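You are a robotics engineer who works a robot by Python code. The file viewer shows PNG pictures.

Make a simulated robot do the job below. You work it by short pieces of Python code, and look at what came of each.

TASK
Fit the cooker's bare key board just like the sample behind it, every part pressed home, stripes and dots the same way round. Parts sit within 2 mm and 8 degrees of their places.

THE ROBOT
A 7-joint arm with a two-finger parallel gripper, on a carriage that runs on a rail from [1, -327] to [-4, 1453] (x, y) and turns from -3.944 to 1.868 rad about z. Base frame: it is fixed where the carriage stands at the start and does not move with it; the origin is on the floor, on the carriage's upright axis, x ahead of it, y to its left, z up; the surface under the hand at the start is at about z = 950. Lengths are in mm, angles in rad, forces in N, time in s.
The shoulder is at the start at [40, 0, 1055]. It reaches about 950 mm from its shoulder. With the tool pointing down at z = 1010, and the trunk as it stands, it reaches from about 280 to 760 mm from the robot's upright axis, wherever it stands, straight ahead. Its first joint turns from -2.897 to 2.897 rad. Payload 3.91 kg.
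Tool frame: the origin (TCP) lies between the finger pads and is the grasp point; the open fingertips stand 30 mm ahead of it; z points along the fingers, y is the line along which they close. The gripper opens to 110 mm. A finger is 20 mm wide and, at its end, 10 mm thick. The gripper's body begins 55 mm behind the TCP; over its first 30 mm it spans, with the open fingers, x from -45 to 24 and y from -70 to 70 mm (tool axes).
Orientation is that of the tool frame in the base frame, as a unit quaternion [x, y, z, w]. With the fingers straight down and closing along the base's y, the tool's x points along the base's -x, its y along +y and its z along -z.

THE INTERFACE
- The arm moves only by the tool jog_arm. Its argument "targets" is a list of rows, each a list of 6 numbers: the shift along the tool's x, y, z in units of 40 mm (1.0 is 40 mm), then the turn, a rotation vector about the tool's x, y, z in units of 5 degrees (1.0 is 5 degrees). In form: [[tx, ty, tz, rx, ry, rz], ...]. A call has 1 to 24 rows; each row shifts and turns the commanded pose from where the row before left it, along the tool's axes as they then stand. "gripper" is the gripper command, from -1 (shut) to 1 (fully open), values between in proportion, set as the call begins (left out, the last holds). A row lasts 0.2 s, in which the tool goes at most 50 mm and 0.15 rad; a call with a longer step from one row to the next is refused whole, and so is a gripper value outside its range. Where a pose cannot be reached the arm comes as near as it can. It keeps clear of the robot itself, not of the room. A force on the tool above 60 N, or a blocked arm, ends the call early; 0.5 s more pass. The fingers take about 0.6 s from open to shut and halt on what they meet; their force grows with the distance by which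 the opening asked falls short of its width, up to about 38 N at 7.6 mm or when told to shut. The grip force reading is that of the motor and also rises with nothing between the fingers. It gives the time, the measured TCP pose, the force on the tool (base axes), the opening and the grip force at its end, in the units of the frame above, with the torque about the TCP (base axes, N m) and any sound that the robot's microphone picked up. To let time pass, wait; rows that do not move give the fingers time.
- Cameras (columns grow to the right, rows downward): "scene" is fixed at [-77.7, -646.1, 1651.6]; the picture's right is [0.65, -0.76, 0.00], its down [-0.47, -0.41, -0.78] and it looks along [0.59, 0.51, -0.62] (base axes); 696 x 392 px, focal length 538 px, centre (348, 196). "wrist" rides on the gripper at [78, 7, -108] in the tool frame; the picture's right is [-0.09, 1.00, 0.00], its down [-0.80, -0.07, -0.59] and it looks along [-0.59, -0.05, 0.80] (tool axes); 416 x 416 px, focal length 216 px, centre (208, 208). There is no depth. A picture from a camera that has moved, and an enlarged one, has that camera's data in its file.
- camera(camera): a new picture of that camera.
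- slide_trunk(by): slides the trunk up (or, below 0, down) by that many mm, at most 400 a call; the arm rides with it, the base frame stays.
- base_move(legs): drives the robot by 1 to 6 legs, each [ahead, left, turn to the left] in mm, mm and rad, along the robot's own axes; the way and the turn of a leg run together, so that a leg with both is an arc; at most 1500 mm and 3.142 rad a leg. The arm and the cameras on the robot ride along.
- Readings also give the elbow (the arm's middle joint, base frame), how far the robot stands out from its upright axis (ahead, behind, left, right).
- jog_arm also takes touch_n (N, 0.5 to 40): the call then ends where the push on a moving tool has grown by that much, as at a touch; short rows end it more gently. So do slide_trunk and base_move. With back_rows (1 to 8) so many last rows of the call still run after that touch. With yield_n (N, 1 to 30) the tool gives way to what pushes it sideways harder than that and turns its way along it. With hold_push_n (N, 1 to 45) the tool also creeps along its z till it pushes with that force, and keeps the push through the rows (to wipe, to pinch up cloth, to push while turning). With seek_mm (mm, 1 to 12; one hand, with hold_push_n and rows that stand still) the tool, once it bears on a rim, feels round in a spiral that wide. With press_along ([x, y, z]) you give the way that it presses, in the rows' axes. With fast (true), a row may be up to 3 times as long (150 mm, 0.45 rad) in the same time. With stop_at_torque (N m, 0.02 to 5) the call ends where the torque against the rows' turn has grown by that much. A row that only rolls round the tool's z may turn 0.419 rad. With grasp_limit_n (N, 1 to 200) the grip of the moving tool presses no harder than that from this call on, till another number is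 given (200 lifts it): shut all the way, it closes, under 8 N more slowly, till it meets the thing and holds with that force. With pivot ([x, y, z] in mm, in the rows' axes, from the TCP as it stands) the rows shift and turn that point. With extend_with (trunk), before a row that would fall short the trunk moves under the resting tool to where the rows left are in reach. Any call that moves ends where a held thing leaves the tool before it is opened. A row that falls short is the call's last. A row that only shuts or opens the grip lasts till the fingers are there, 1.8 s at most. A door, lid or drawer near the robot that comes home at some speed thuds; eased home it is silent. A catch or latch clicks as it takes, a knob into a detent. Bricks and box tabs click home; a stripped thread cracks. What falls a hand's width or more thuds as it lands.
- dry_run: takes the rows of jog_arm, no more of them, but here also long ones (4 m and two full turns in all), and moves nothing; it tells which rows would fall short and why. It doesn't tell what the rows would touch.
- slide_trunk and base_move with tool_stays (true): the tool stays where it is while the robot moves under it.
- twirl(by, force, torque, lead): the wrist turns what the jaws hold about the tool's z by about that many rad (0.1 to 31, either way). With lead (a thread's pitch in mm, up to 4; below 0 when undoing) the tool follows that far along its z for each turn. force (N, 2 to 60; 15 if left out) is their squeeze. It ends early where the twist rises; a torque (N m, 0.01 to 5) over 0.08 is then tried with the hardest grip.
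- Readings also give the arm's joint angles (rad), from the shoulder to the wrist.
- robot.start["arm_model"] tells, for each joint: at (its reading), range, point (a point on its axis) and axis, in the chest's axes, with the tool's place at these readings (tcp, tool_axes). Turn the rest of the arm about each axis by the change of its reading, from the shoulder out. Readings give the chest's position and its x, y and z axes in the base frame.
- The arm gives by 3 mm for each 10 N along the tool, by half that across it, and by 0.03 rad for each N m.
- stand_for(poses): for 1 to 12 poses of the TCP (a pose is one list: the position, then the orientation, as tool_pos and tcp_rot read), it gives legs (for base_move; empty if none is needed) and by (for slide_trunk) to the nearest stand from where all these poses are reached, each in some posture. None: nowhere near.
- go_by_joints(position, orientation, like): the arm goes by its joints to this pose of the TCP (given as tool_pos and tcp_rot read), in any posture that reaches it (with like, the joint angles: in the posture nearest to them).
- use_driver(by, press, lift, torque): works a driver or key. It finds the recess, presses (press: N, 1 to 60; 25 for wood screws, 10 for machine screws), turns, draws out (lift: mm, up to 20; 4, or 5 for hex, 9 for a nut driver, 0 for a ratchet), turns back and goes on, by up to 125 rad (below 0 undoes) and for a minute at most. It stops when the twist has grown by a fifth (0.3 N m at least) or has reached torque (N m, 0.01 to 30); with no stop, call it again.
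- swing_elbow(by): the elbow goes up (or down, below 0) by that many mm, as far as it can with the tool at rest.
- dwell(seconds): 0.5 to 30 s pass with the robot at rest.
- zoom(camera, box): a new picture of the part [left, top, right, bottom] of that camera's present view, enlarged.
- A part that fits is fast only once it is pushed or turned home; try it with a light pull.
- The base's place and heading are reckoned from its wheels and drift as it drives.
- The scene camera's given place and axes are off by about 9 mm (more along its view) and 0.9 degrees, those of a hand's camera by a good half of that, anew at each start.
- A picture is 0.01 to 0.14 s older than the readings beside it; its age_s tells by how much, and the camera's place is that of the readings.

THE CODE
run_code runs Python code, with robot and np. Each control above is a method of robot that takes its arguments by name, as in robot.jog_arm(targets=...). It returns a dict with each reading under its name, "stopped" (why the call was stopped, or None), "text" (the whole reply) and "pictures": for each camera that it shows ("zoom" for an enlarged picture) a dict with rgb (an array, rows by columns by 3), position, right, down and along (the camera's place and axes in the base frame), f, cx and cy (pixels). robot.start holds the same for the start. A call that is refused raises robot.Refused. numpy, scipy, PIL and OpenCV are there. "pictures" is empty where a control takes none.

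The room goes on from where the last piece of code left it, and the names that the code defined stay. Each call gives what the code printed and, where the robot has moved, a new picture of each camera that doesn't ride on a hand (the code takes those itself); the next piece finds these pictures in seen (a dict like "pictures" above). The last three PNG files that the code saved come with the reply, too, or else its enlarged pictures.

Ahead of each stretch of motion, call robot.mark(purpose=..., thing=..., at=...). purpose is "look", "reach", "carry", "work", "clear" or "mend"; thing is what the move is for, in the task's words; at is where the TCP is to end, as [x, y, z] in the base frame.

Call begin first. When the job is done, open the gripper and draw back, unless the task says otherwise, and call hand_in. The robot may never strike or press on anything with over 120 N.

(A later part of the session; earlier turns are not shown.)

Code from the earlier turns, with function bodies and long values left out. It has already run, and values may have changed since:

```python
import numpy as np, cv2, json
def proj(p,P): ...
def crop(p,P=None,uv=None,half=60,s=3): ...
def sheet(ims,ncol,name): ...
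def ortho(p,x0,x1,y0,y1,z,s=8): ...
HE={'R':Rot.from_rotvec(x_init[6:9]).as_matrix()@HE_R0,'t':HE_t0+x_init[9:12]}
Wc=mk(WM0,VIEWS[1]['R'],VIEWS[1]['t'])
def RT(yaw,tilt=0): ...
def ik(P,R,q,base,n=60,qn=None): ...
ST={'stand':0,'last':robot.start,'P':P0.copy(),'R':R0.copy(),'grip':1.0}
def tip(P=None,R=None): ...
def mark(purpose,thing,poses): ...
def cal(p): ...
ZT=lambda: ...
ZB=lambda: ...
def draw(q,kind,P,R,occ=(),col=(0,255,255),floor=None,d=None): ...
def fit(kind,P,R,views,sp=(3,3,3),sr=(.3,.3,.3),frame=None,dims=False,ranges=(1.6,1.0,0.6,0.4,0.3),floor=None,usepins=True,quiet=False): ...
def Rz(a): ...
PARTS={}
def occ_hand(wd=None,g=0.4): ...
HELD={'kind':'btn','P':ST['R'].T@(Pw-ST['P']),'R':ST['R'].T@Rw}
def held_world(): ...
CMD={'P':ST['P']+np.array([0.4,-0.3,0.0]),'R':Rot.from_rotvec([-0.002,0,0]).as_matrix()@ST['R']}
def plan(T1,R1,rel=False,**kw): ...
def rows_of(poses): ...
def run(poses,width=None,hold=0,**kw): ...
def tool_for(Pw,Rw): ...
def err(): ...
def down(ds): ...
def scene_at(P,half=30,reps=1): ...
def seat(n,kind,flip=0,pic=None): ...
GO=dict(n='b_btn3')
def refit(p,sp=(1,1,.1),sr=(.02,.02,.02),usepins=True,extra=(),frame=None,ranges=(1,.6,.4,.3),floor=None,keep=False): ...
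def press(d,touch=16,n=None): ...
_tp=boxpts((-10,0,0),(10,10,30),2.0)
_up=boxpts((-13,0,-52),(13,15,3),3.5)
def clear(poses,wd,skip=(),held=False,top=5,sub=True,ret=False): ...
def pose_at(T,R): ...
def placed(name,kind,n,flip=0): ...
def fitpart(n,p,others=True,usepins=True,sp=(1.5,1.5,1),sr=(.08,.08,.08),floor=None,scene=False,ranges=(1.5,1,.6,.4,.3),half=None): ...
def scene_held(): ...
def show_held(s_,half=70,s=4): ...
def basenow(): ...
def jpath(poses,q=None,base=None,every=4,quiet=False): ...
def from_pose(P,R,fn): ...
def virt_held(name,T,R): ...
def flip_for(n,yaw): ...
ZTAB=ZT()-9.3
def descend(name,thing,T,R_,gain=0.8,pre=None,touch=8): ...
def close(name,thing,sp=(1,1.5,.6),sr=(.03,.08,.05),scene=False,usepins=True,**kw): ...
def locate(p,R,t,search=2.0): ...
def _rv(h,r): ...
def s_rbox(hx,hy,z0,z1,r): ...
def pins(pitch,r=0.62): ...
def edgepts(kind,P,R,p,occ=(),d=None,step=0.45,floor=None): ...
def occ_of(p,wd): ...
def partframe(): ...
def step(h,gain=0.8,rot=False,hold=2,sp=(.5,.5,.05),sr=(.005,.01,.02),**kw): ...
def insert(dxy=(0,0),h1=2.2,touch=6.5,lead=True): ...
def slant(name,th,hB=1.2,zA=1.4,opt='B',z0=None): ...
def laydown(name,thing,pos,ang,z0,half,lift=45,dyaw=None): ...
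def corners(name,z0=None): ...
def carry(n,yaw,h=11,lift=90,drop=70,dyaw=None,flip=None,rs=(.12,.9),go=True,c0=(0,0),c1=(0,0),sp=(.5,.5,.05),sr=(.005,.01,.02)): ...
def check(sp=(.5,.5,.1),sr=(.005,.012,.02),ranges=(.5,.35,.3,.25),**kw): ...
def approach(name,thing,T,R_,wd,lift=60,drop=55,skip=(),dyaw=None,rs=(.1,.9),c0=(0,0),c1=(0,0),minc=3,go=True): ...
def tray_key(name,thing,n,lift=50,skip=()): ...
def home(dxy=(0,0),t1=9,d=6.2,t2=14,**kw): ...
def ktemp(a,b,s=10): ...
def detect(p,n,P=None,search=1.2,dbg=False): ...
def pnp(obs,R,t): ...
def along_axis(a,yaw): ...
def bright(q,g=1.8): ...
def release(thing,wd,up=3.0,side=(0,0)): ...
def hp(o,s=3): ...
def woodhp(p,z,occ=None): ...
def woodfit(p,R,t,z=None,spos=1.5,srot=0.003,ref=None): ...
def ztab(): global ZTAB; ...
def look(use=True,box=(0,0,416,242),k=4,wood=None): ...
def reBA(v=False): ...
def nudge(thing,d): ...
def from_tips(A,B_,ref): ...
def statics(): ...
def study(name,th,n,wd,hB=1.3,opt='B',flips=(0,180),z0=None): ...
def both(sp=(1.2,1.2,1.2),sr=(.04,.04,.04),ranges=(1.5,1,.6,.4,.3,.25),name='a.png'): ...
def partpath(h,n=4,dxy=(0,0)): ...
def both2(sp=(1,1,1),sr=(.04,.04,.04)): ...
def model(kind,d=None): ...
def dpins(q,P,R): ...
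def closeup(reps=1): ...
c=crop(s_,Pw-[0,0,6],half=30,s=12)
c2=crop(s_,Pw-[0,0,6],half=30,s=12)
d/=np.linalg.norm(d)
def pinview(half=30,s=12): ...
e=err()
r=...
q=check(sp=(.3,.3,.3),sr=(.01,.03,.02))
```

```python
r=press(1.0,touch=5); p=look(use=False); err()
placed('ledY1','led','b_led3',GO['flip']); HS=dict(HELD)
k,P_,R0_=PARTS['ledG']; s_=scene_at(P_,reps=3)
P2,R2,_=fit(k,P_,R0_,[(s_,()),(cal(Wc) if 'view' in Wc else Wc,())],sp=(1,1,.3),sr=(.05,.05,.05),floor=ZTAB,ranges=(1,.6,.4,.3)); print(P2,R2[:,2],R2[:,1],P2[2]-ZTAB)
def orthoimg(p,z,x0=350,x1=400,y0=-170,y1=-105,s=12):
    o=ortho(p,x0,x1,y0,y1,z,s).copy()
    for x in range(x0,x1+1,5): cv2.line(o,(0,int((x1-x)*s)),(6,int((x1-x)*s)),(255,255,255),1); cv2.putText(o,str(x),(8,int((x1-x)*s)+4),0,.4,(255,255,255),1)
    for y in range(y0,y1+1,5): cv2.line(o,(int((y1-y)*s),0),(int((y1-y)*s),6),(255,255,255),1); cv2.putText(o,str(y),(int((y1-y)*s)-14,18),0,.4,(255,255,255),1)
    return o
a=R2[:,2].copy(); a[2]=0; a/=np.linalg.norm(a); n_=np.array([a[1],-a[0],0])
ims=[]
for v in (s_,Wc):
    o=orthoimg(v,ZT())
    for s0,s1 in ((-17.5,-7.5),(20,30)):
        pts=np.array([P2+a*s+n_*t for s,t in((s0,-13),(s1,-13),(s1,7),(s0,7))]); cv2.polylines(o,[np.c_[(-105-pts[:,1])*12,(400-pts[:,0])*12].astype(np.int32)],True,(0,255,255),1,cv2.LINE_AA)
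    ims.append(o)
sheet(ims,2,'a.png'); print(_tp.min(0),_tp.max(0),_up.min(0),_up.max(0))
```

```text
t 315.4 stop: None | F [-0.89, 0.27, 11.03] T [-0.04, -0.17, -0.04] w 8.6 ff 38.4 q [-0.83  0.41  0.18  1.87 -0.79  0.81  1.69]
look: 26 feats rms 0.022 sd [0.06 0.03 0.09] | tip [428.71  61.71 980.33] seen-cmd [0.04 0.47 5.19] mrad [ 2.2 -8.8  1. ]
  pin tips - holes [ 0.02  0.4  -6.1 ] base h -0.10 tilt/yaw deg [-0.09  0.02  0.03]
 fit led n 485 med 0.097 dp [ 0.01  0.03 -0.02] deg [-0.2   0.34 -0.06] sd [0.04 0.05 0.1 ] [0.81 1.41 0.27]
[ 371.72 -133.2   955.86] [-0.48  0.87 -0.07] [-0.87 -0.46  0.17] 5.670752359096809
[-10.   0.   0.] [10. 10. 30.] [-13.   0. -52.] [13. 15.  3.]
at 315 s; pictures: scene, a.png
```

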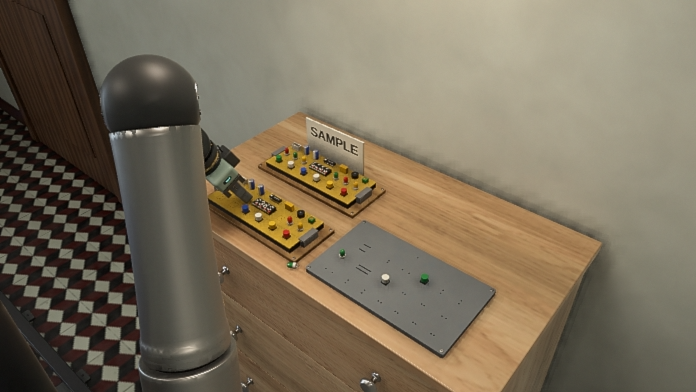

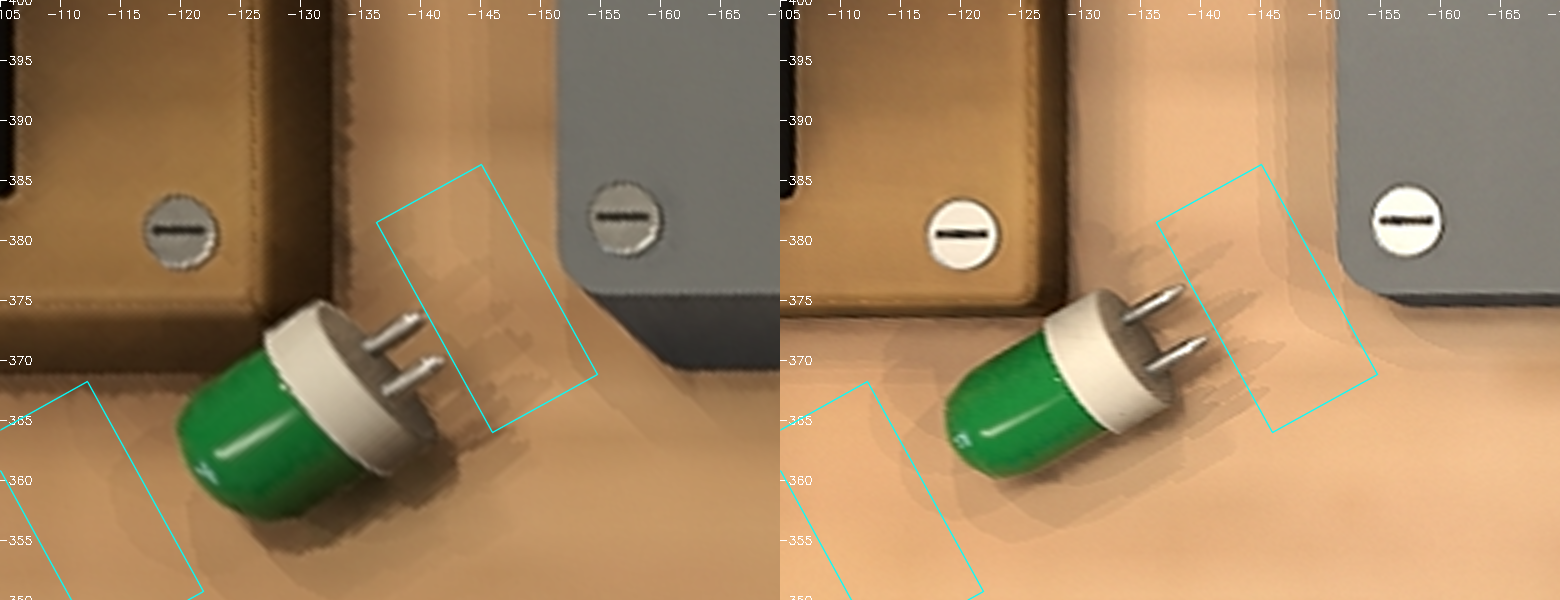

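```python
PARTS['ledG']=['led',P2,R2]
release('yellow LED',14,up=5,side=(0,-0.3))
yg=np.degrees(np.arctan2(a[1],a[0]))-90
Tg=np.r_[(P2+a*6.55-n_*0.5)[:2],ZTAB+2.3]
pl=plan(Tg+[0,0,13],RT(yg),c0=[-8,3,85],c1=[0,0,70],rs=(.15,.85)); jpath(pl,quiet=True); l1=clear(pl[1:],26.5,skip=['ledY1'],ret=True); l2=clear([(CMD['P'],CMD['R'])]+pl[:2],14,skip=[],ret=True); print(l1,l2); d=robot.dry_run(targets=rows_of(pl))['text']; print(d)
print([round(float(tip(*x)[2]-ZB()),1) for x in pl])
if 'every row' in d and l1[0][1][0]>3 and l2[0][1][0]>1:
    mark('reach','green LED',pl); r=run(pl[:2])
    if not r['stopped']: r=run(pl[2:],width=26.5,hold=3)
    p=look(); reBA(); p=cal(p)
    o=fitpart('ledG',p,others=True,floor=ZTAB,scene=True,half=30); sheet(o+[seat('b_led3','led',0)],3,'a.png')
```

```text
t 316.1 stop: None | F [-0.7, 0.1, 0.8] T [0.05, 0.0, -0.01] w 14.0 ff 0.1 q [-0.82  0.42  0.18  1.87 -0.78  0.81  1.68]
   rows 10, least margin 0.37 at j4 row 9, max err 0.0, joint travel 1.7
[(('tips', 'ledG'), (np.float64(3.3233134650739276), 8.0)), (('tips', 'tray'), (np.float64(5.559166047930803), 8.0)), (('tips', 'base'), (np.float64(6.642340322601155), 8.0)), (('tips', 'board'), (np.float64(12.493670568478313), 7.5)), (('tips', 'table'), (np.float64(15.299999999999955), 8.0))] [(('tips', 'ledY1'), (np.float64(-0.35534409918429866), 0.5)), (('tips', 'board'), (np.float64(0.972230020781069), 0.0)), (('tips', 'disp'), (np.float64(4.503196934327625), 0.0)), (('tips', 'btnB'), (np.float64(8.280595641801808), 0.5)), (('fing', 'btnB'), (np.float64(10.440811047533098), 0.0))]
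every row is in reach
[23.0, 47.3, 56.2, 58.0, 56.6, 52.6, 45.1, 28.0, 5.5, -8.7]
at 316 s; pictures: scene
```

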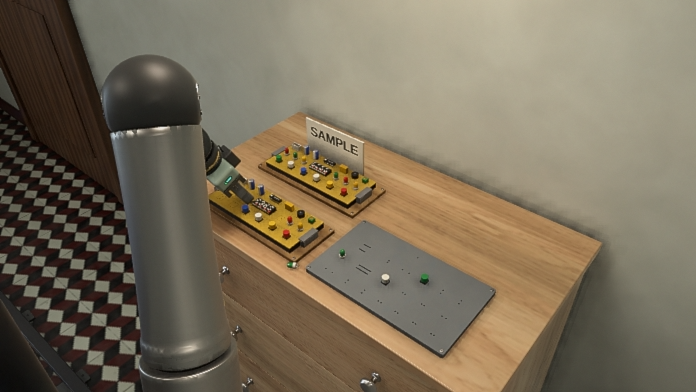

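```python
def exitplan(T,R_,up=20,lift=50,drop=70,rs=(.05,.85),dyaw=None,back=(0,0),c1=(0,0)):
    P0,R0=CMD['P'].copy(),CMD['R'].copy(); P1=P0+[back[0],back[1],up]
    CMD['P']=P1
    try: pl=plan(T,R_,c0=[0,0,lift],c1=[c1[0],c1[1],drop],rs=rs,dyaw=dyaw)
    finally: CMD['P']=P0
    return [(P1,R0)]+pl
pl=exitplan(Tg+[0,0,13],RT(yg),up=17,lift=50,back=(-2,0.3)); jpath(pl,quiet=True); l1=clear(pl[2:],26.5,skip=[],ret=True,top=3); l2=clear([(CMD['P']+[0,0,1],CMD['R'])]+pl[:2],14,skip=[],ret=True,top=3); print(l1,l2); d=robot.dry_run(targets=rows_of(pl))['text']; print(d)
print([round(float(tip(*x)[2]-ZB()),1) for x in pl])
if 'every row' in d and l1[0][1][0]>3 and l2[0][1][0]>.8:
    mark('reach','green LED',pl); r=run(pl[:2])
    if not r['stopped']: r=run(pl[2:],width=26.5,hold=3)
    p=look(); reBA(); p=cal(p)
    o=fitpart('ledG',p,others=True,floor=ZTAB,scene=True,half=30); sheet(o+[seat('b_led3','led',0)],3,'a.png')
```

```text
rows 11, least margin 0.37 at j4 row 10, max err 0.0, joint travel 1.7
[(('tips', 'ledG'), (np.float64(3.3233134650739276), 8.0)), (('tips', 'tray'), (np.float64(5.559166047930803), 8.0)), (('tips', 'base'), (np.float64(6.642340322601155), 8.0))] [(('tips', 'ledY1'), (np.float64(0.3589829117541785), 0.0)), (('tips', 'board'), (np.float64(1.972230020781069), 0.0)), (('tips', 'disp'), (np.float64(4.785385855200043), 0.0))]
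every row is in reach
[23.0, 37.0, 47.8, 52.4, 53.6, 52.6, 49.1, 42.1, 25.1, 4.4, -8.7]
at 316 s; pictures: scene
```

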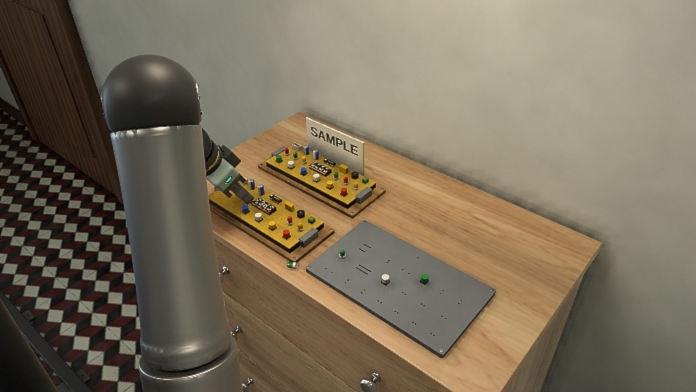

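```python
mark('reach','green LED',pl); r=run(pl[:2])
if not r['stopped']: r=run(pl[2:],width=26.5,hold=3)
p=look(); reBA(); p=cal(p)
o=fitpart('ledG',p,others=True,floor=ZTAB,scene=True,half=30); sheet(o+[seat('b_led3','led',0)],3,'a.png')
```

```text
t 317.0 stop: None | F [-1.1, 0.0, -1.5] T [0.01, -0.03, 0.01] w 14.0 ff 0.2 q [-0.8   0.35  0.2   1.86 -0.72  0.86  1.59]
t 319.4 stop: None | F [0.37, 0.25, -0.08] T [0.03, -0.01, -0.01] w 26.4 ff 0.2 q [-0.26  0.16  0.29  2.19 -0.07  0.8   0.09]
look: 7 feats rms 0.005 sd [0.15 0.2  0.3 ] + wood n 2703 corr 0.91 sd [0.21 0.24 0.27] | tip [ 368.71 -127.14  965.53] seen-cmd [0.59 0.57 0.03] mrad [-3.5 -2.  -2.6]
 fit led n 987 med 0.080 dp [-0.03 -0.03  0.05] deg [ 0.   -0.13 -0.09] sd [0.03 0.03 0.07] [0.69 1.22 0.22]
   ledG [ 371.69 -133.23  955.91] axis [-0.48  0.87 -0.07] pinline [-0.87 -0.46  0.17]
 fit led n 206 med 0.114 dp [-0.14  0.1   0.33] deg [ 0.5  -0.51 -0.02] sd [0.11 0.13 0.17] [0.81 0.67 1.7 ]
at 319 s; pictures: scene
```

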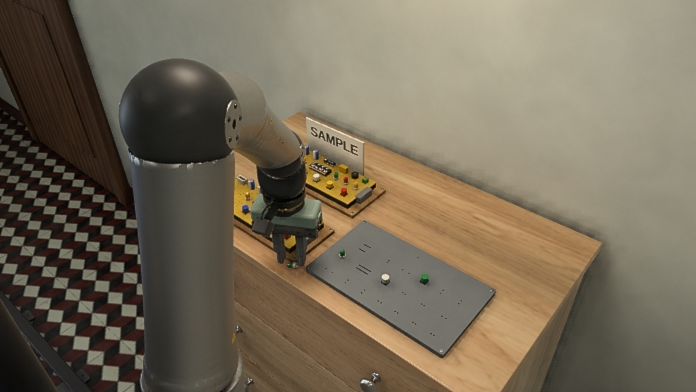

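```python
def drawfing(q,wd,col=(255,0,255)):
    for sg in(-1,1):
        C=np.array([[x_,sg*(wd/2+y_),z_] for z_ in(30,15) for x_,y_ in((-10,0),(10,0),(10,10),(-10,10))])@ST['R'].T+ST['P']; uv=(proj(q,C)-.5)*16
        for i,j in((0,1),(1,2),(2,3),(3,0),(0,4),(1,5),(2,6),(3,7)): cv2.line(q['rgb'],tuple(uv[i].astype(int)),tuple(uv[j].astype(int)),col,1,cv2.LINE_AA,4)
    return q
def gaps(wd):
    k,P_,R_=PARTS['ledG']; a=R_[:,2].copy(); a[2]=0; a/=np.linalg.norm(a); c=tip(); sc=(c-P_)@a; tc=(c-P_)@[a[1],-a[0],0]
    print('  centre s %.2f t %.2f z %.2f | pin gap %.2f dome gap %.2f tray gap(sharp) %.2f'%(sc,tc,c[2]-ZTAB,-6-(sc-wd/2),sc+wd/2-17.65,(sc-wd/2-10)-(np.array([375.6,-151.4,0])-P_)@a)); return sc,tc
def viewG(wd):
    k,P_,R_=PARTS['ledG']; s_=scene_at(P_+R_[:,2]*5,reps=2)
    sheet([drawfing(draw(crop(p,P_+R_[:,2]*3,half=220,s=2),k,P_,R_,occ_hand(),floor=ZTAB),wd),drawfing(draw(crop(s_,P_+R_[:,2]*3,half=110,s=4),k,P_,R_,occ_hand(),floor=ZTAB),wd)],2,'a.png')
gaps(26.4); viewG(26.4)
```

```text
centre s 6.78 t 0.31 z 15.33 | pin gap 0.42 dome gap 2.33 tray gap(sharp) 1.39
at 319 s; pictures: a.png
```

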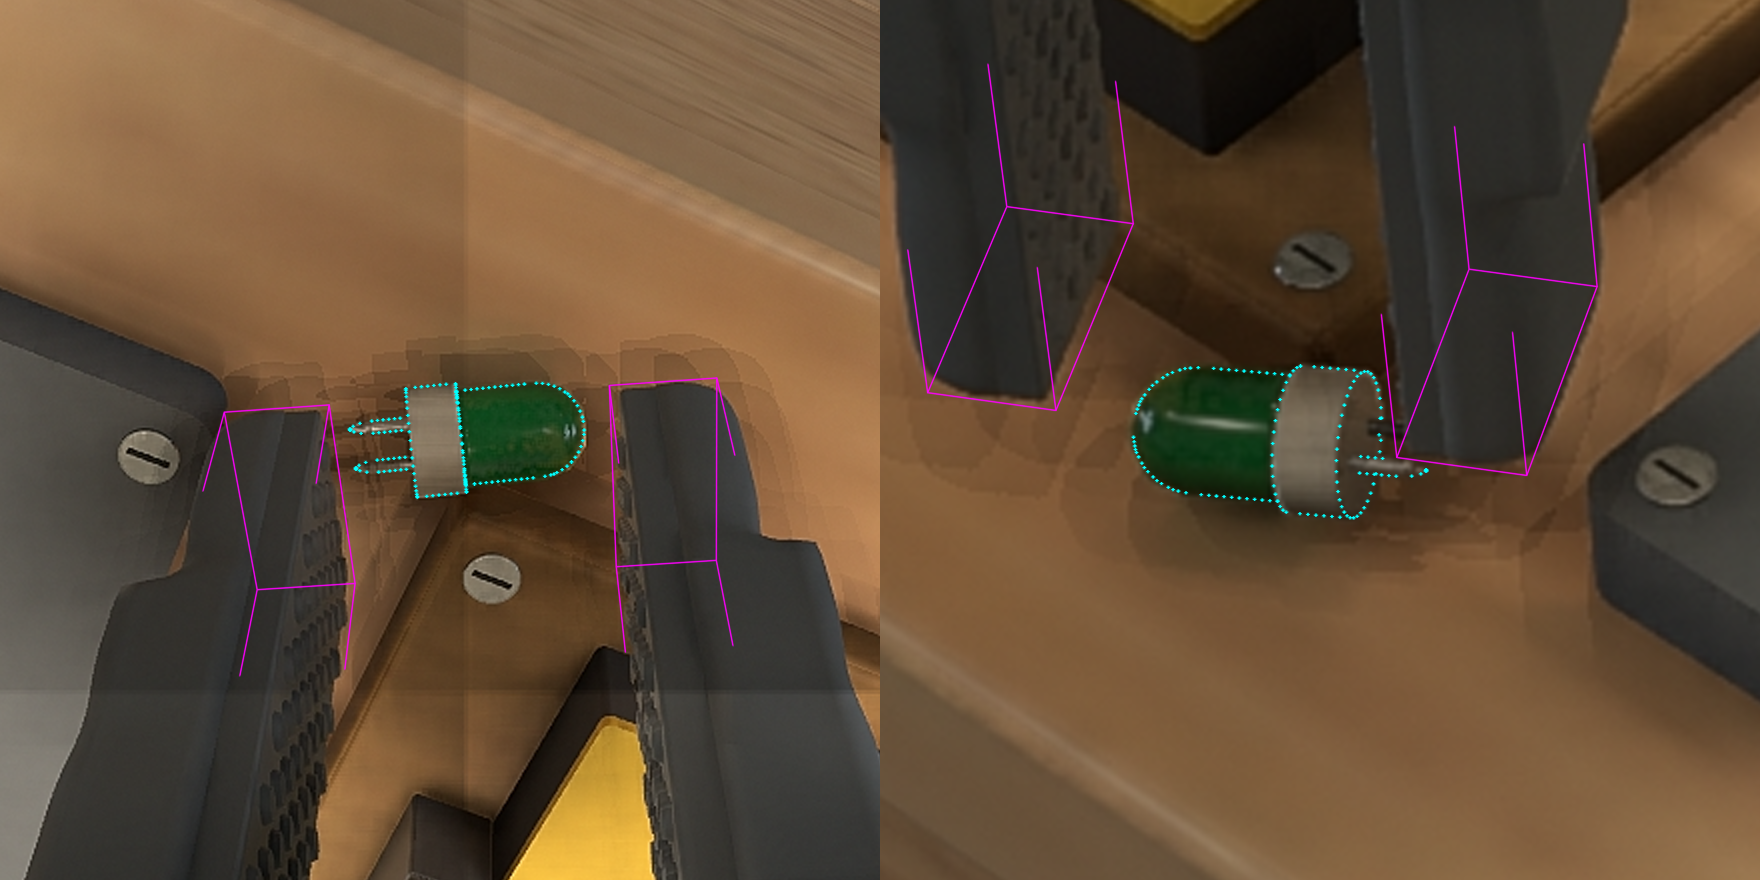

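```python
k,P_,R_=PARTS['ledG']; a=R_[:,2].copy(); a[2]=0; a/=np.linalg.norm(a); n_=np.array([a[1],-a[0],0])
def toG(s,t,z,n=3,gain=1.0,**kw):
    tg=np.r_[(P_+a*s+n_*t)[:2],ZTAB+z]; d=tg-tip(); d[:2]*=gain
    pl=[(CMD['P']+np.r_[d[:2],d[2]*u],CMD['R']) for u in np.linspace(0,1,n+1)[1:]]; mark('reach','green LED',pl); return run(pl,hold=2,touch_n=3,**kw)
r=toG(6.45,0,8.6,gain=.8); p=look(); o=fitpart('ledG',p,others=True,floor=ZTAB,half=30); gaps(26.4); viewG(26.4)
```

```text
t 320.8 stop: stopped in row 4: the force on the tool changed by as much as was asked; the commanded pose now lies on the row's line, as far along as the tool got | F [-0.1, 0.3, -0.4] T [0.0, 0.03, -0.02] w 26.4 ff 0.0 q [-0.26  0.17  0.29  2.2  -0.07  0.78  0.09]
   > stopped in row 4: the force on the tool changed by as much as was asked; the commanded pose now lies on the row's line, as far along as the tool got
look: 6 feats rms 0.007 sd [0.27 0.35 0.34] + wood n 2578 corr 0.90 sd [0.28 0.29 0.31] | tip [ 369.19 -127.89  959.71] seen-cmd [0.16 0.18 0.3 ] mrad [-0.5 -1.7  0.4]
 fit led n 792 med 0.077 dp [-0.01 -0.03  0.03] deg [ 0.35 -0.08  0.12] sd [0.04 0.03 0.07] [0.74 1.28 0.22]
   ledG [ 371.68 -133.26  955.94] axis [-0.48  0.87 -0.07] pinline [-0.87 -0.47  0.17]
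  centre s 5.91 t 0.42 z 9.52 | pin gap 1.29 dome gap 1.46 tray gap(sharp) 0.48
at 321 s; pictures: scene, a.png
```

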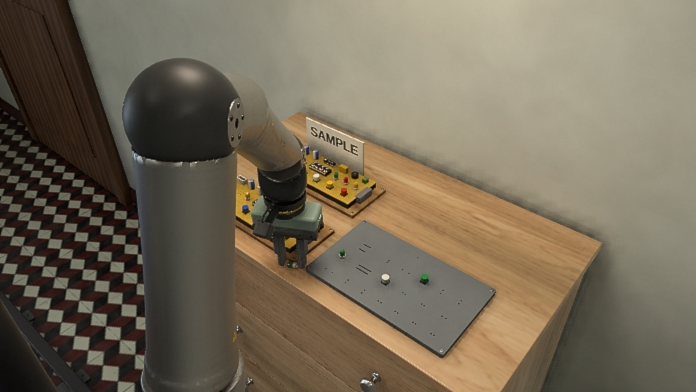

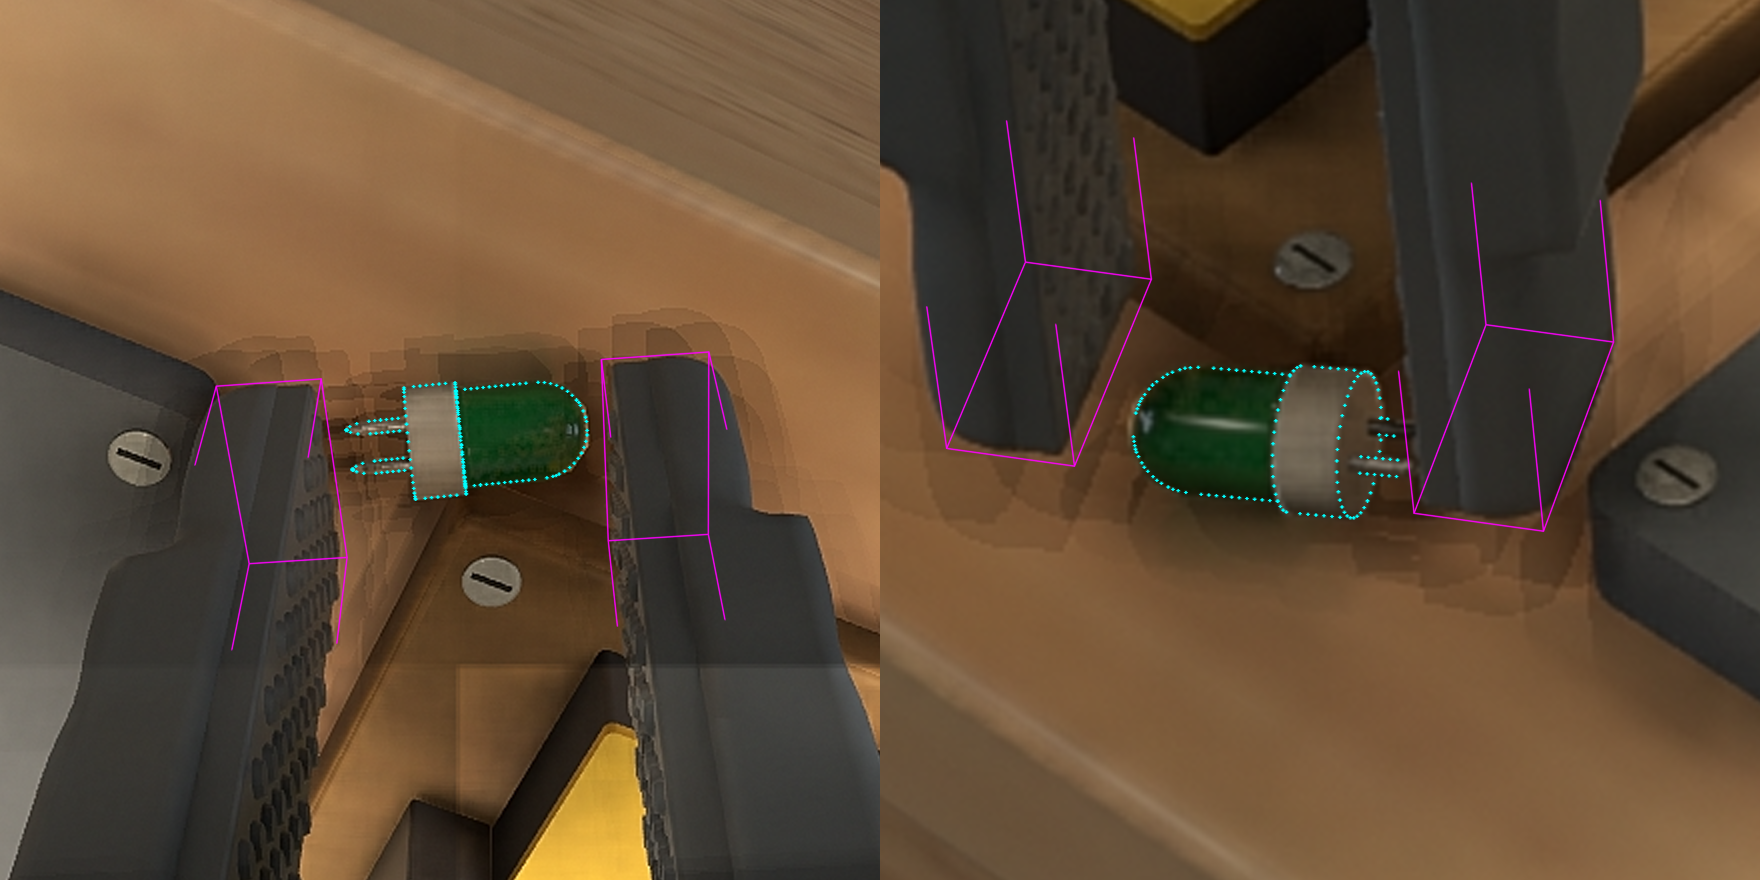

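```python
k,P_,R_=PARTS['ledG']
tg=np.r_[(P_+a*6.9+n_*0.2)[:2],ZTAB+2.3]; d=tg-tip()
pl=[(CMD['P']+np.r_[d[:2],0.3],CMD['R'])]+[(CMD['P']+np.r_[d[:2],d[2]*u],CMD['R']) for u in np.linspace(0,1,6)[1:]]; mark('reach','green LED',pl); r=run(pl,hold=2,touch_n=4)
p=look(); o=fitpart('ledG',p,others=False,floor=ZTAB,half=30,sp=(1.5,1.5,.2),sr=(.03,.03,.08)); gaps(26.4); viewG(26.4)
```

```text
t 322.5 stop: None | F [0.09, -0.15, -0.2] T [0.0, 0.04, -0.02] w 26.4 ff 0.0 q [-0.26  0.18  0.29  2.21 -0.08  0.76  0.1 ]
look: 6 feats rms 0.009 sd [0.26 0.33 0.33] + wood n 2342 corr 0.90 sd [0.27 0.28 0.3 ] | tip [ 368.12 -126.99  952.8 ] seen-cmd [-0.41  0.13  0.31] mrad [0.8 0.5 0.1]
 fit led n 272 med 0.050 dp [-0.07  0.02  0.01] deg [-0.35 -0.25  0.1 ] sd [0.12 0.06 0.19] [0.77 1.2  0.34]
   ledG [ 371.61 -133.24  955.95] axis [-0.48  0.87 -0.08] pinline [-0.87 -0.47  0.17]
  centre s 7.15 t -0.02 z 2.61 | pin gap 0.05 dome gap 2.70 tray gap(sharp) 1.78
at 323 s; pictures: scene, a.png
```

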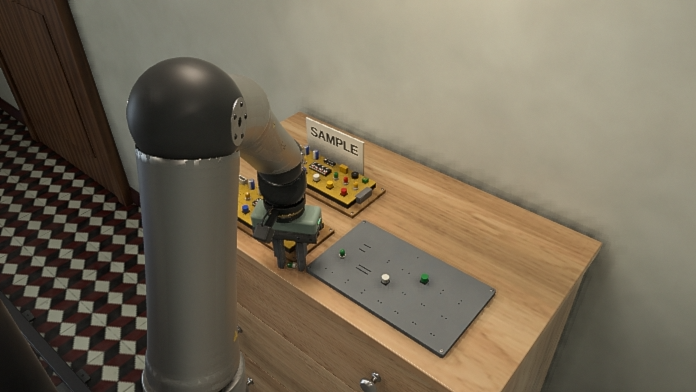

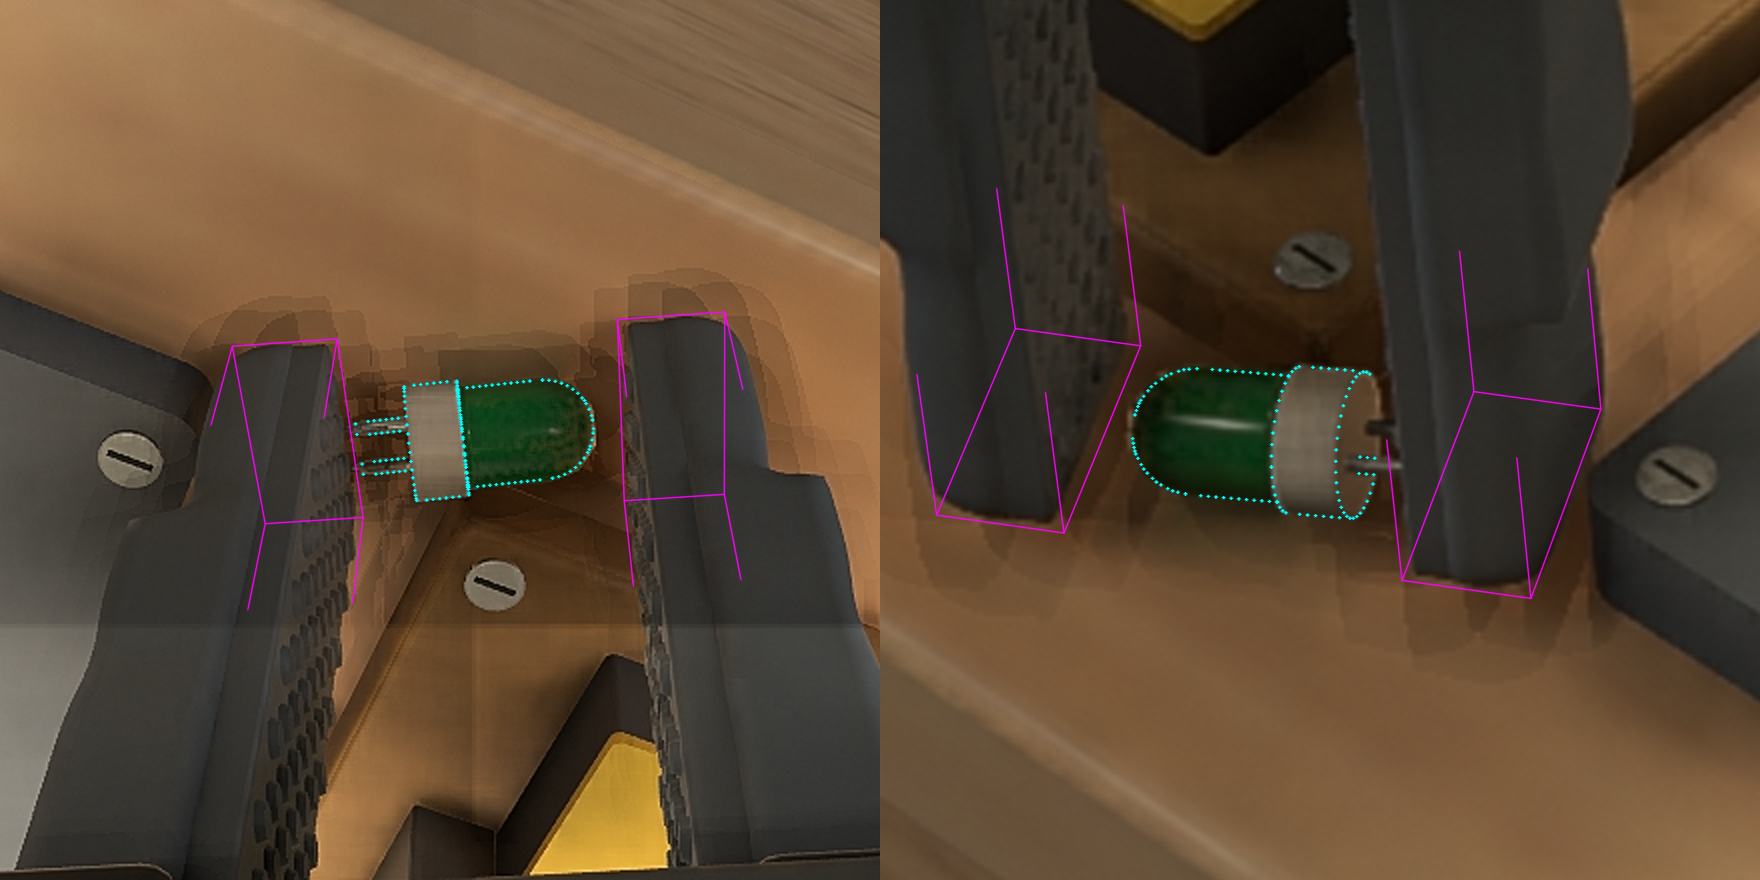

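```python
mark('reach','green LED',[(CMD['P'],CMD['R'])]); r=run([],width=0,hold=6,grasp_limit_n=4)
p=look(); o=fitpart('ledG',p,others=False,floor=ZTAB,half=30,sp=(2,2,.5),sr=(.05,.05,.08),ranges=(2,1.5,1,.6,.4,.3)); w_=r['gripper_width']; gaps(w_); viewG(w_)
```

```text
t 324.1 stop: None | F [0.01, 0.18, 0.14] T [0.02, 0.02, 0.01] w 23.4 ff 3.1 q [-0.26  0.18  0.29  2.21 -0.08  0.76  0.1 ]
look: 6 feats rms 0.008 sd [0.26 0.33 0.33] + wood n 2380 corr 0.91 sd [0.26 0.28 0.3 ] | tip [ 368.1  -126.95  952.98] seen-cmd [-0.35  0.14  0.42] mrad [0.7 0.5 0. ]
 fit led n 265 med 0.043 dp [-0.86  1.16  0.12] deg [ 1.47 -0.63 -0.39] sd [0.24 0.1  0.43] [0.9  1.5  0.35]
   ledG [ 370.74 -132.08  956.06] axis [-0.48  0.88 -0.06] pinline [-0.87 -0.46  0.15]
  centre s 5.77 t 0.12 z 2.78 | pin gap -0.07 dome gap -0.18 tray gap(sharp) 3.36
at 324 s; pictures: scene, a.png
```

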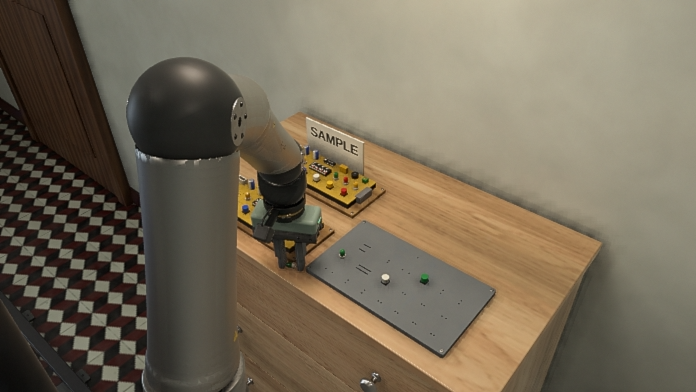

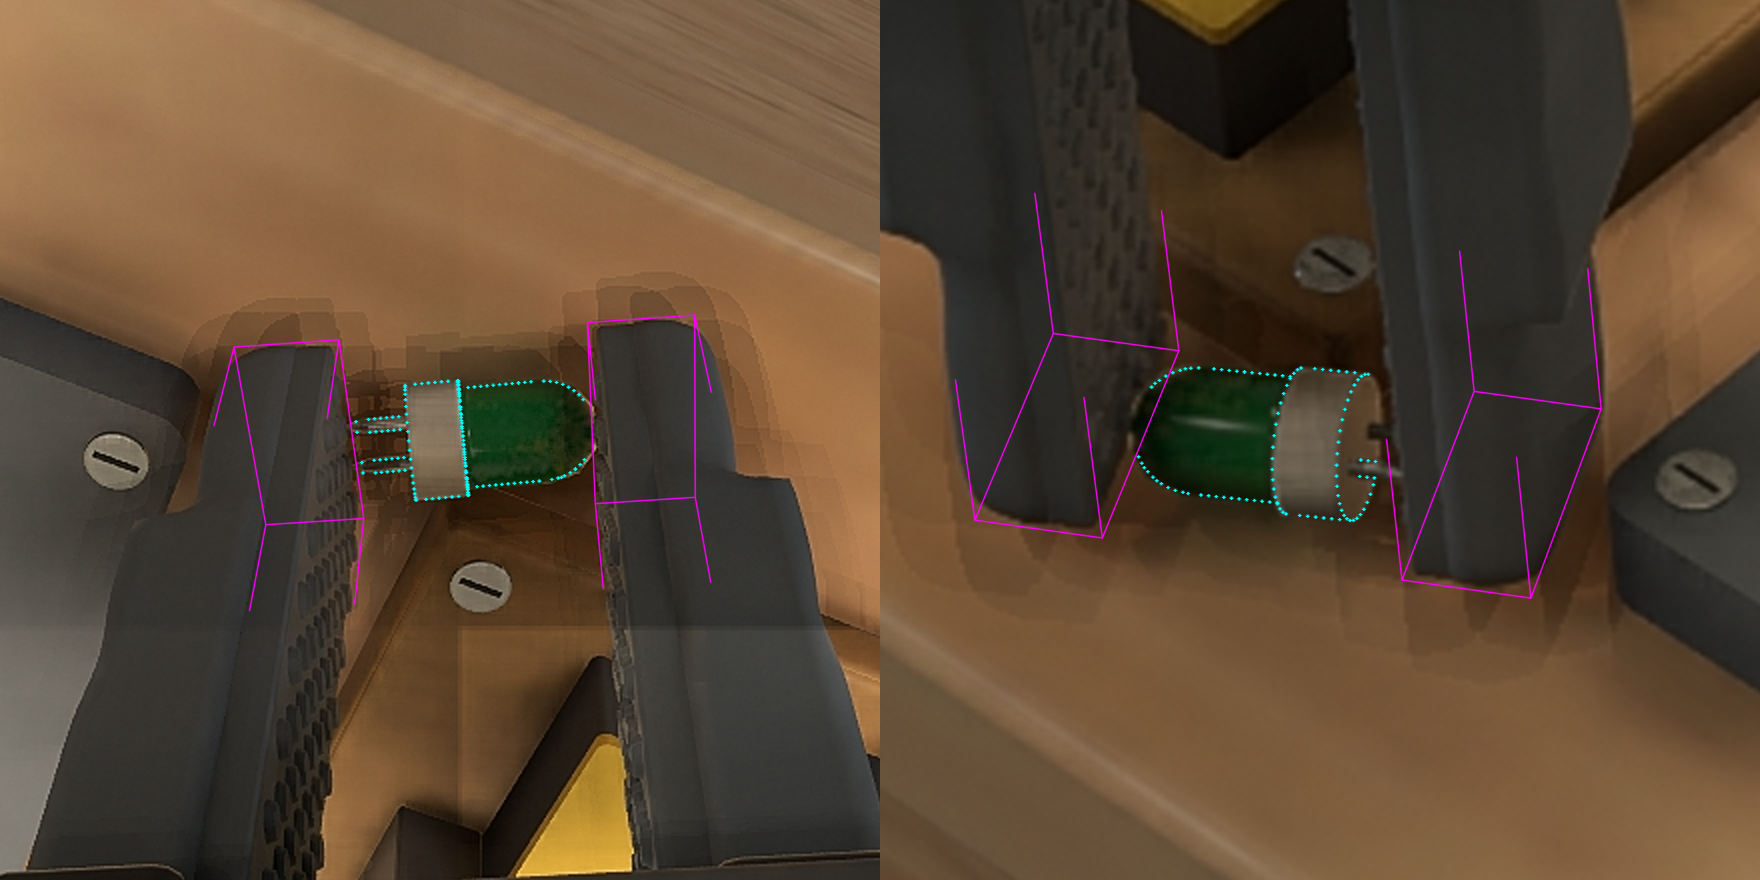

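```python
k,Pw,Rw=PARTS['ledG']; HELD.clear(); HELD.update(name='ledG',kind='led',P=ST['R'].T@(Pw-ST['P']),R=ST['R'].T@Rw); HELD['P0'],HELD['R0']=HELD['P'],HELD['R']; GO['thing']='green LED'
pl=[(CMD['P']-n_*1.2+a*0.3+[0,0,3],CMD['R']),(CMD['P']-n_*1.5+a*0.3+[0,0,9],CMD['R']),(CMD['P']-n_*1.0+a*0.3+[0,0,15],CMD['R'])]
mark('carry','green LED',pl); r=run(pl,hold=1); p=look(); s_=scene_held()
q=refit(closeup(),sp=(1,1,1),sr=(.06,.06,.06),frame=partframe(),extra=[s_],ranges=(1.5,1,.6,.4,.3)); print(HELD['P'],HELD['R'][:,2],HELD['P0'],HELD['R0'][:,2]); sheet([q,show_held(s_)],2,'a.png')
# plan ahead
Pw,Rw=held_world(); a0=np.degrees(np.arctan2(Rw[1,2],Rw[0,2])); Rn=Rz(90-a0)@Rw
T,R_=tool_for(np.r_[650,-400,ZTAB+5.8+3.5],Rn); pl=plan(T,R_,c0=[10,-10,55],c1=[0,0,45],rs=(.1,.9)); jpath(pl,quiet=True); clear(pl,23.4,skip=['ledG'],held=True); print(robot.dry_run(targets=rows_of(pl))['text'],[round(float(tip(*x)[2]-ZTAB),1) for x in pl])
sav=PARTS['ledG']; PARTS['ledG']=['led',np.r_[650,-400,ZTAB+5.8],Rn]; HS=dict(HELD); study('ledG',60,'b_led2',14,hB=1.3); HELD.clear(); HELD.update(HS)
T3,R3=slant('ledG',60); print(ik(*pose_at(T3,R3),jpath(pl,quiet=True),basenow())[:2]); PARTS['ledG']=sav
```

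```text
t 325.0 stop: None | F [-0.5, -0.4, 0.7] T [-0.01, -0.01, 0.02] w 23.4 ff 3.0 q [-0.26  0.15  0.29  2.2  -0.07  0.8   0.09]
look: 7 feats rms 0.008 sd [0.15 0.21 0.31] + wood n 2761 corr 0.90 sd [0.21 0.24 0.27] | tip [ 367.25 -127.93  967.36] seen-cmd [-0.11 -0.65 -0.28] mrad [ 0.3 -0.8  1.1]
 fit led n 442 med 0.053 dp [ 0.   -0.34  0.03] deg [ 0.62 -0.5   0.  ] sd [0.03 0.13 0.08] [1.88 0.3  0.37]
[ 0.09 -5.8  27.28] [-0.01  1.    0.05] [ 0.14 -5.78 26.94] [-0.    1.    0.05]
   rows 12, least margin 0.39 at j4 row 0, max err 0.0, joint travel 0.9
  clear: part-table 2.0@11, tips-table 6.4@11, tips-board 11.7@0, part-base 14.5@0, part-ledT 15.6@2 of 12
every row is in reach [29.3, 40.4, 46.8, 49.6, 50.4, 49.5, 47.1, 43.2, 37.2, 28.0, 17.2, 6.6]
ledG 60 pick [90. 63. -0.]  clear: tips-table 1.4@0, body-table 7.3@0, fing-table 10.8@0 of 1
    place flip 0 [171. -30.  -0.]  clear: tips-capT 0.6@0, tips-board 1.3@0, fing-capT 2.7@0, tips-conn 2.8@0 of 1
    place flip 180 [ -9. -30.  -0.]  clear: tips-board 1.3@0, tips-ledR2 3.4@0, tips-ledY1 4.1@0, tips-base 15.0@0 of 1
   rows 12, least margin 0.39 at j4 row 0, max err 0.0, joint travel 0.9
(array([-0.31,  0.9 , -0.16,  1.36, -0.98,  1.37, -0.91]), np.float64(3.2392860180458065e-13))
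at 325 s; pictures: scene, a.png
```

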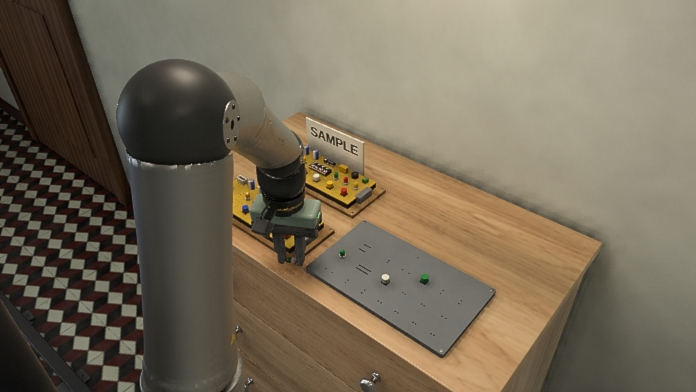

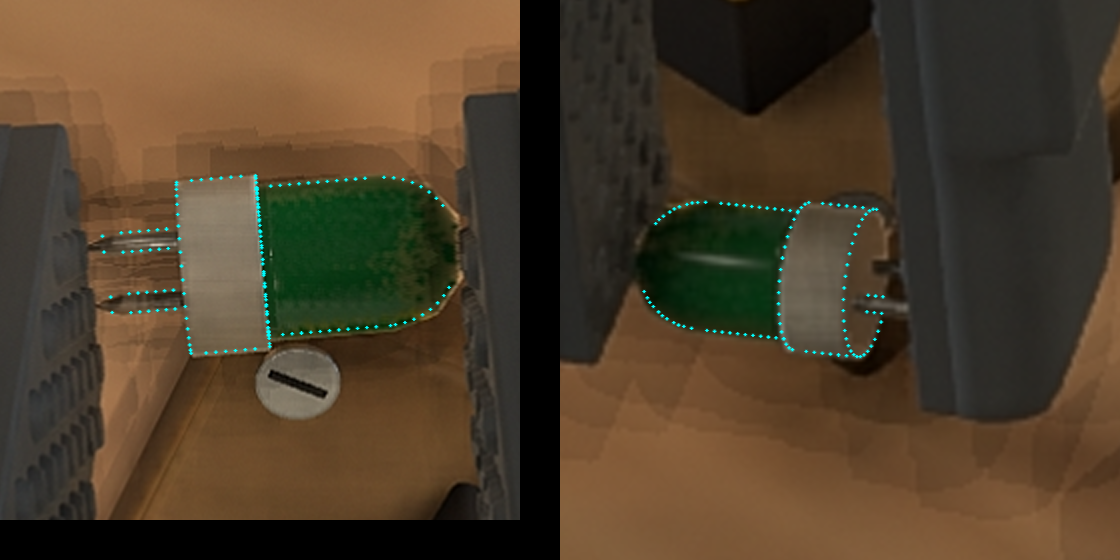

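```python
T,R_=tool_for(np.r_[632,-375,ZTAB+5.8+3.0],Rn); pl=plan(T,R_,c0=[10,-10,48],c1=[0,0,42],rs=(.1,.9),vmax=48); clear(pl,23.4,skip=['ledG'],held=True)
mark('carry','green LED',pl); r=run(pl,hold=1); p=look(); s_=scene_held()
q=refit(closeup(),sp=(1,1,1),sr=(.06,.06,.06),frame=partframe(),extra=[],ranges=(1.5,1,.6,.4,.3)); print(HELD['P'],HELD['R'][:,2]); Pw,Rw=held_world(); print('gap',Pw[2]-ZTAB-5.75,'tip',tip()[2]-ZTAB); sheet([q,show_held(s_)],2,'a.png')
```

```text
clear: part-table 1.5@9, tips-table 5.9@9, tips-board 11.0@0, part-ledT 12.7@2, tips-ledT 14.6@1.5 of 10
t 327.6 stop: None | F [0.3, 0.9, -0.4] T [-0.01, 0.0, 0.01] w 23.4 ff 3.1 q [ 0.1   0.65  0.02  1.43 -0.02  1.06 -0.09]
look: 0 feats + wood n 28754 corr 0.98 sd [0.13 0.16 0.13] | tip [ 631.13 -369.71  955.81] seen-cmd [-0.9  -0.5  -0.44] mrad [-1.   1.3  4.9]
 fit led n 264 med 0.039 dp [ 0.    0.48 -0.12] deg [ 1.44 -0.44  0.19] sd [0.03 0.68 0.22] [1.84 0.31 0.45]
[ 0.36 -5.75 26.5 ] [-0.01  1.    0.05]
gap 3.398227408657476 tip 5.613386897059058
at 328 s; pictures: scene, a.png
```

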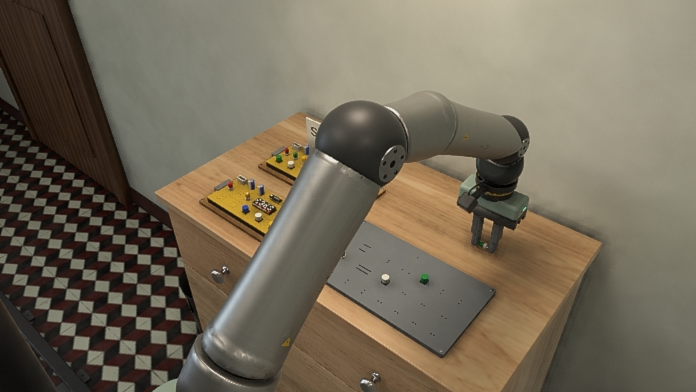

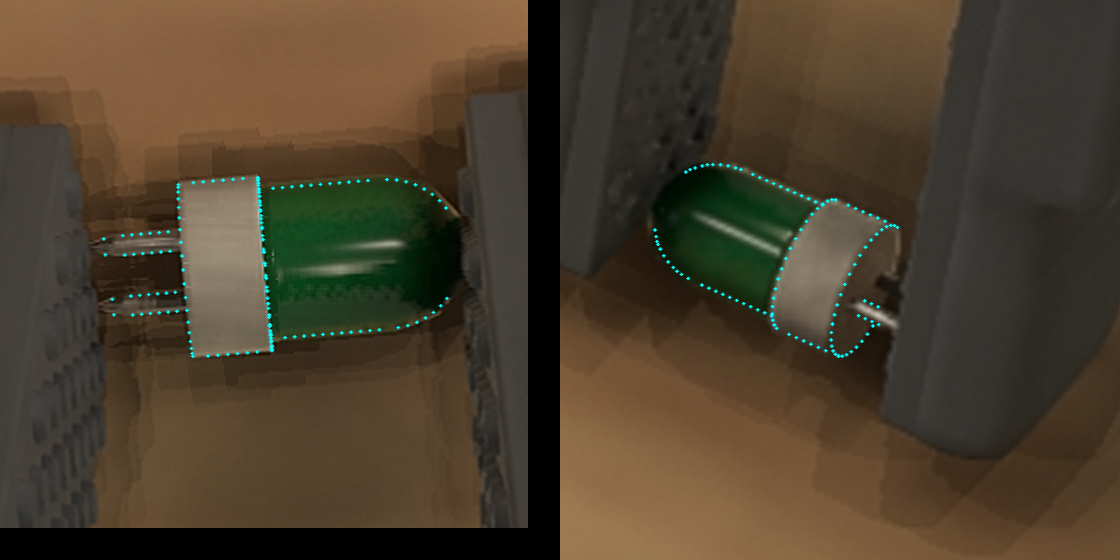

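```python
pl=down([1.1,2.2,3.2]); mark('carry','green LED',pl); r=run(pl,hold=1); p=look(use=False); print('tip',tip()[2]-ZTAB)
PARTS['ledG']=['led',*held_world()]
mark('clear','green LED',[(CMD['P'],CMD['R'])]); r=run([],width=33,hold=1,grasp_limit_n=200); p=look()
o=fitpart('ledG',p,others=False,floor=ZTAB,scene=True,sp=(2,2,1),sr=(.08,.15,.08),ranges=(2,1.5,1,.6,.4,.3),half=25); print(PARTS['ledG'][1][2]-ZTAB); sheet(o,2,'a.png')
T,R_=slant('ledG',60,hB=1.3,zA=1.2)
pl=plan(T+[0,0.5,6],R_,c0=[0,0,22],c1=[0,0,14],rs=(0.08,1.0)); jpath(pl,quiet=True); clear(pl,33,skip=[],top=4); clear(pl[len(pl)//2:],20,skip=[],top=4); d=robot.dry_run(targets=rows_of(pl))['text']; print(d)
print([round(float(min((P+R@[x_,0,30])[2] for x_ in(-10,10))-ZTAB),1) for P,R in pl])
```

```text
t 328.5 stop: None | F [0.7, -0.2, -0.1] T [0.04, 0.0, 0.04] w 23.4 ff 3.4 q [ 0.1   0.66  0.02  1.43 -0.02  1.05 -0.09]
look: 0 feats + wood n 27653 corr 0.98 sd [0.13 0.15 0.13] | tip [ 631.88 -369.13  952.75] seen-cmd [ 0.04  0.18 -0.21] mrad [-0.6  0.9  4.3]
tip 2.557560857108797
t 329.1 stop: None | F [0.05, -0.05, 0.04] T [-0.01, -0.01, 0.0] w 33.3 ff 0.0 q [ 0.1   0.66  0.02  1.44 -0.02  1.05 -0.08]
look: 0 feats + wood n 26787 corr 0.98 sd [0.14 0.17 0.15] | tip [ 631.76 -369.09  952.65] seen-cmd [-0.09  0.22 -0.31] mrad [-0.8  1.1 -4.6]
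 fit led n 490 med 0.075 dp [ 0.1   0.31 -0.19] deg [-1.76 -0.21  0.68] sd [0.09 0.03 0.11] [0.4  1.54 0.35]
   ledG [ 631.72 -374.56  956.1 ] axis [-0.02  1.   -0.09] pinline [-0.99 -0.    0.17]
5.905730693078453
   rows 17, least margin 0.34 at j6 row 8, max err 0.0, joint travel 1.3
  clear: tips-ledG 3.8@0, tips-table 7.2@16, body-table 10.6@16, fing-table 15.9@16 of 17
  clear: tips-ledG 3.7@8, tips-table 7.2@8, body-table 10.6@8, fing-table 15.9@8 of 9
every row is in reach
[11.5, 14.4, 16.2, 17.2, 17.9, 18.2, 18.3, 18.2, 18.0, 17.6, 17.0, 16.3, 15.4, 14.2, 12.4, 10.3, 7.2]
at 329 s; pictures: scene, a.png
```

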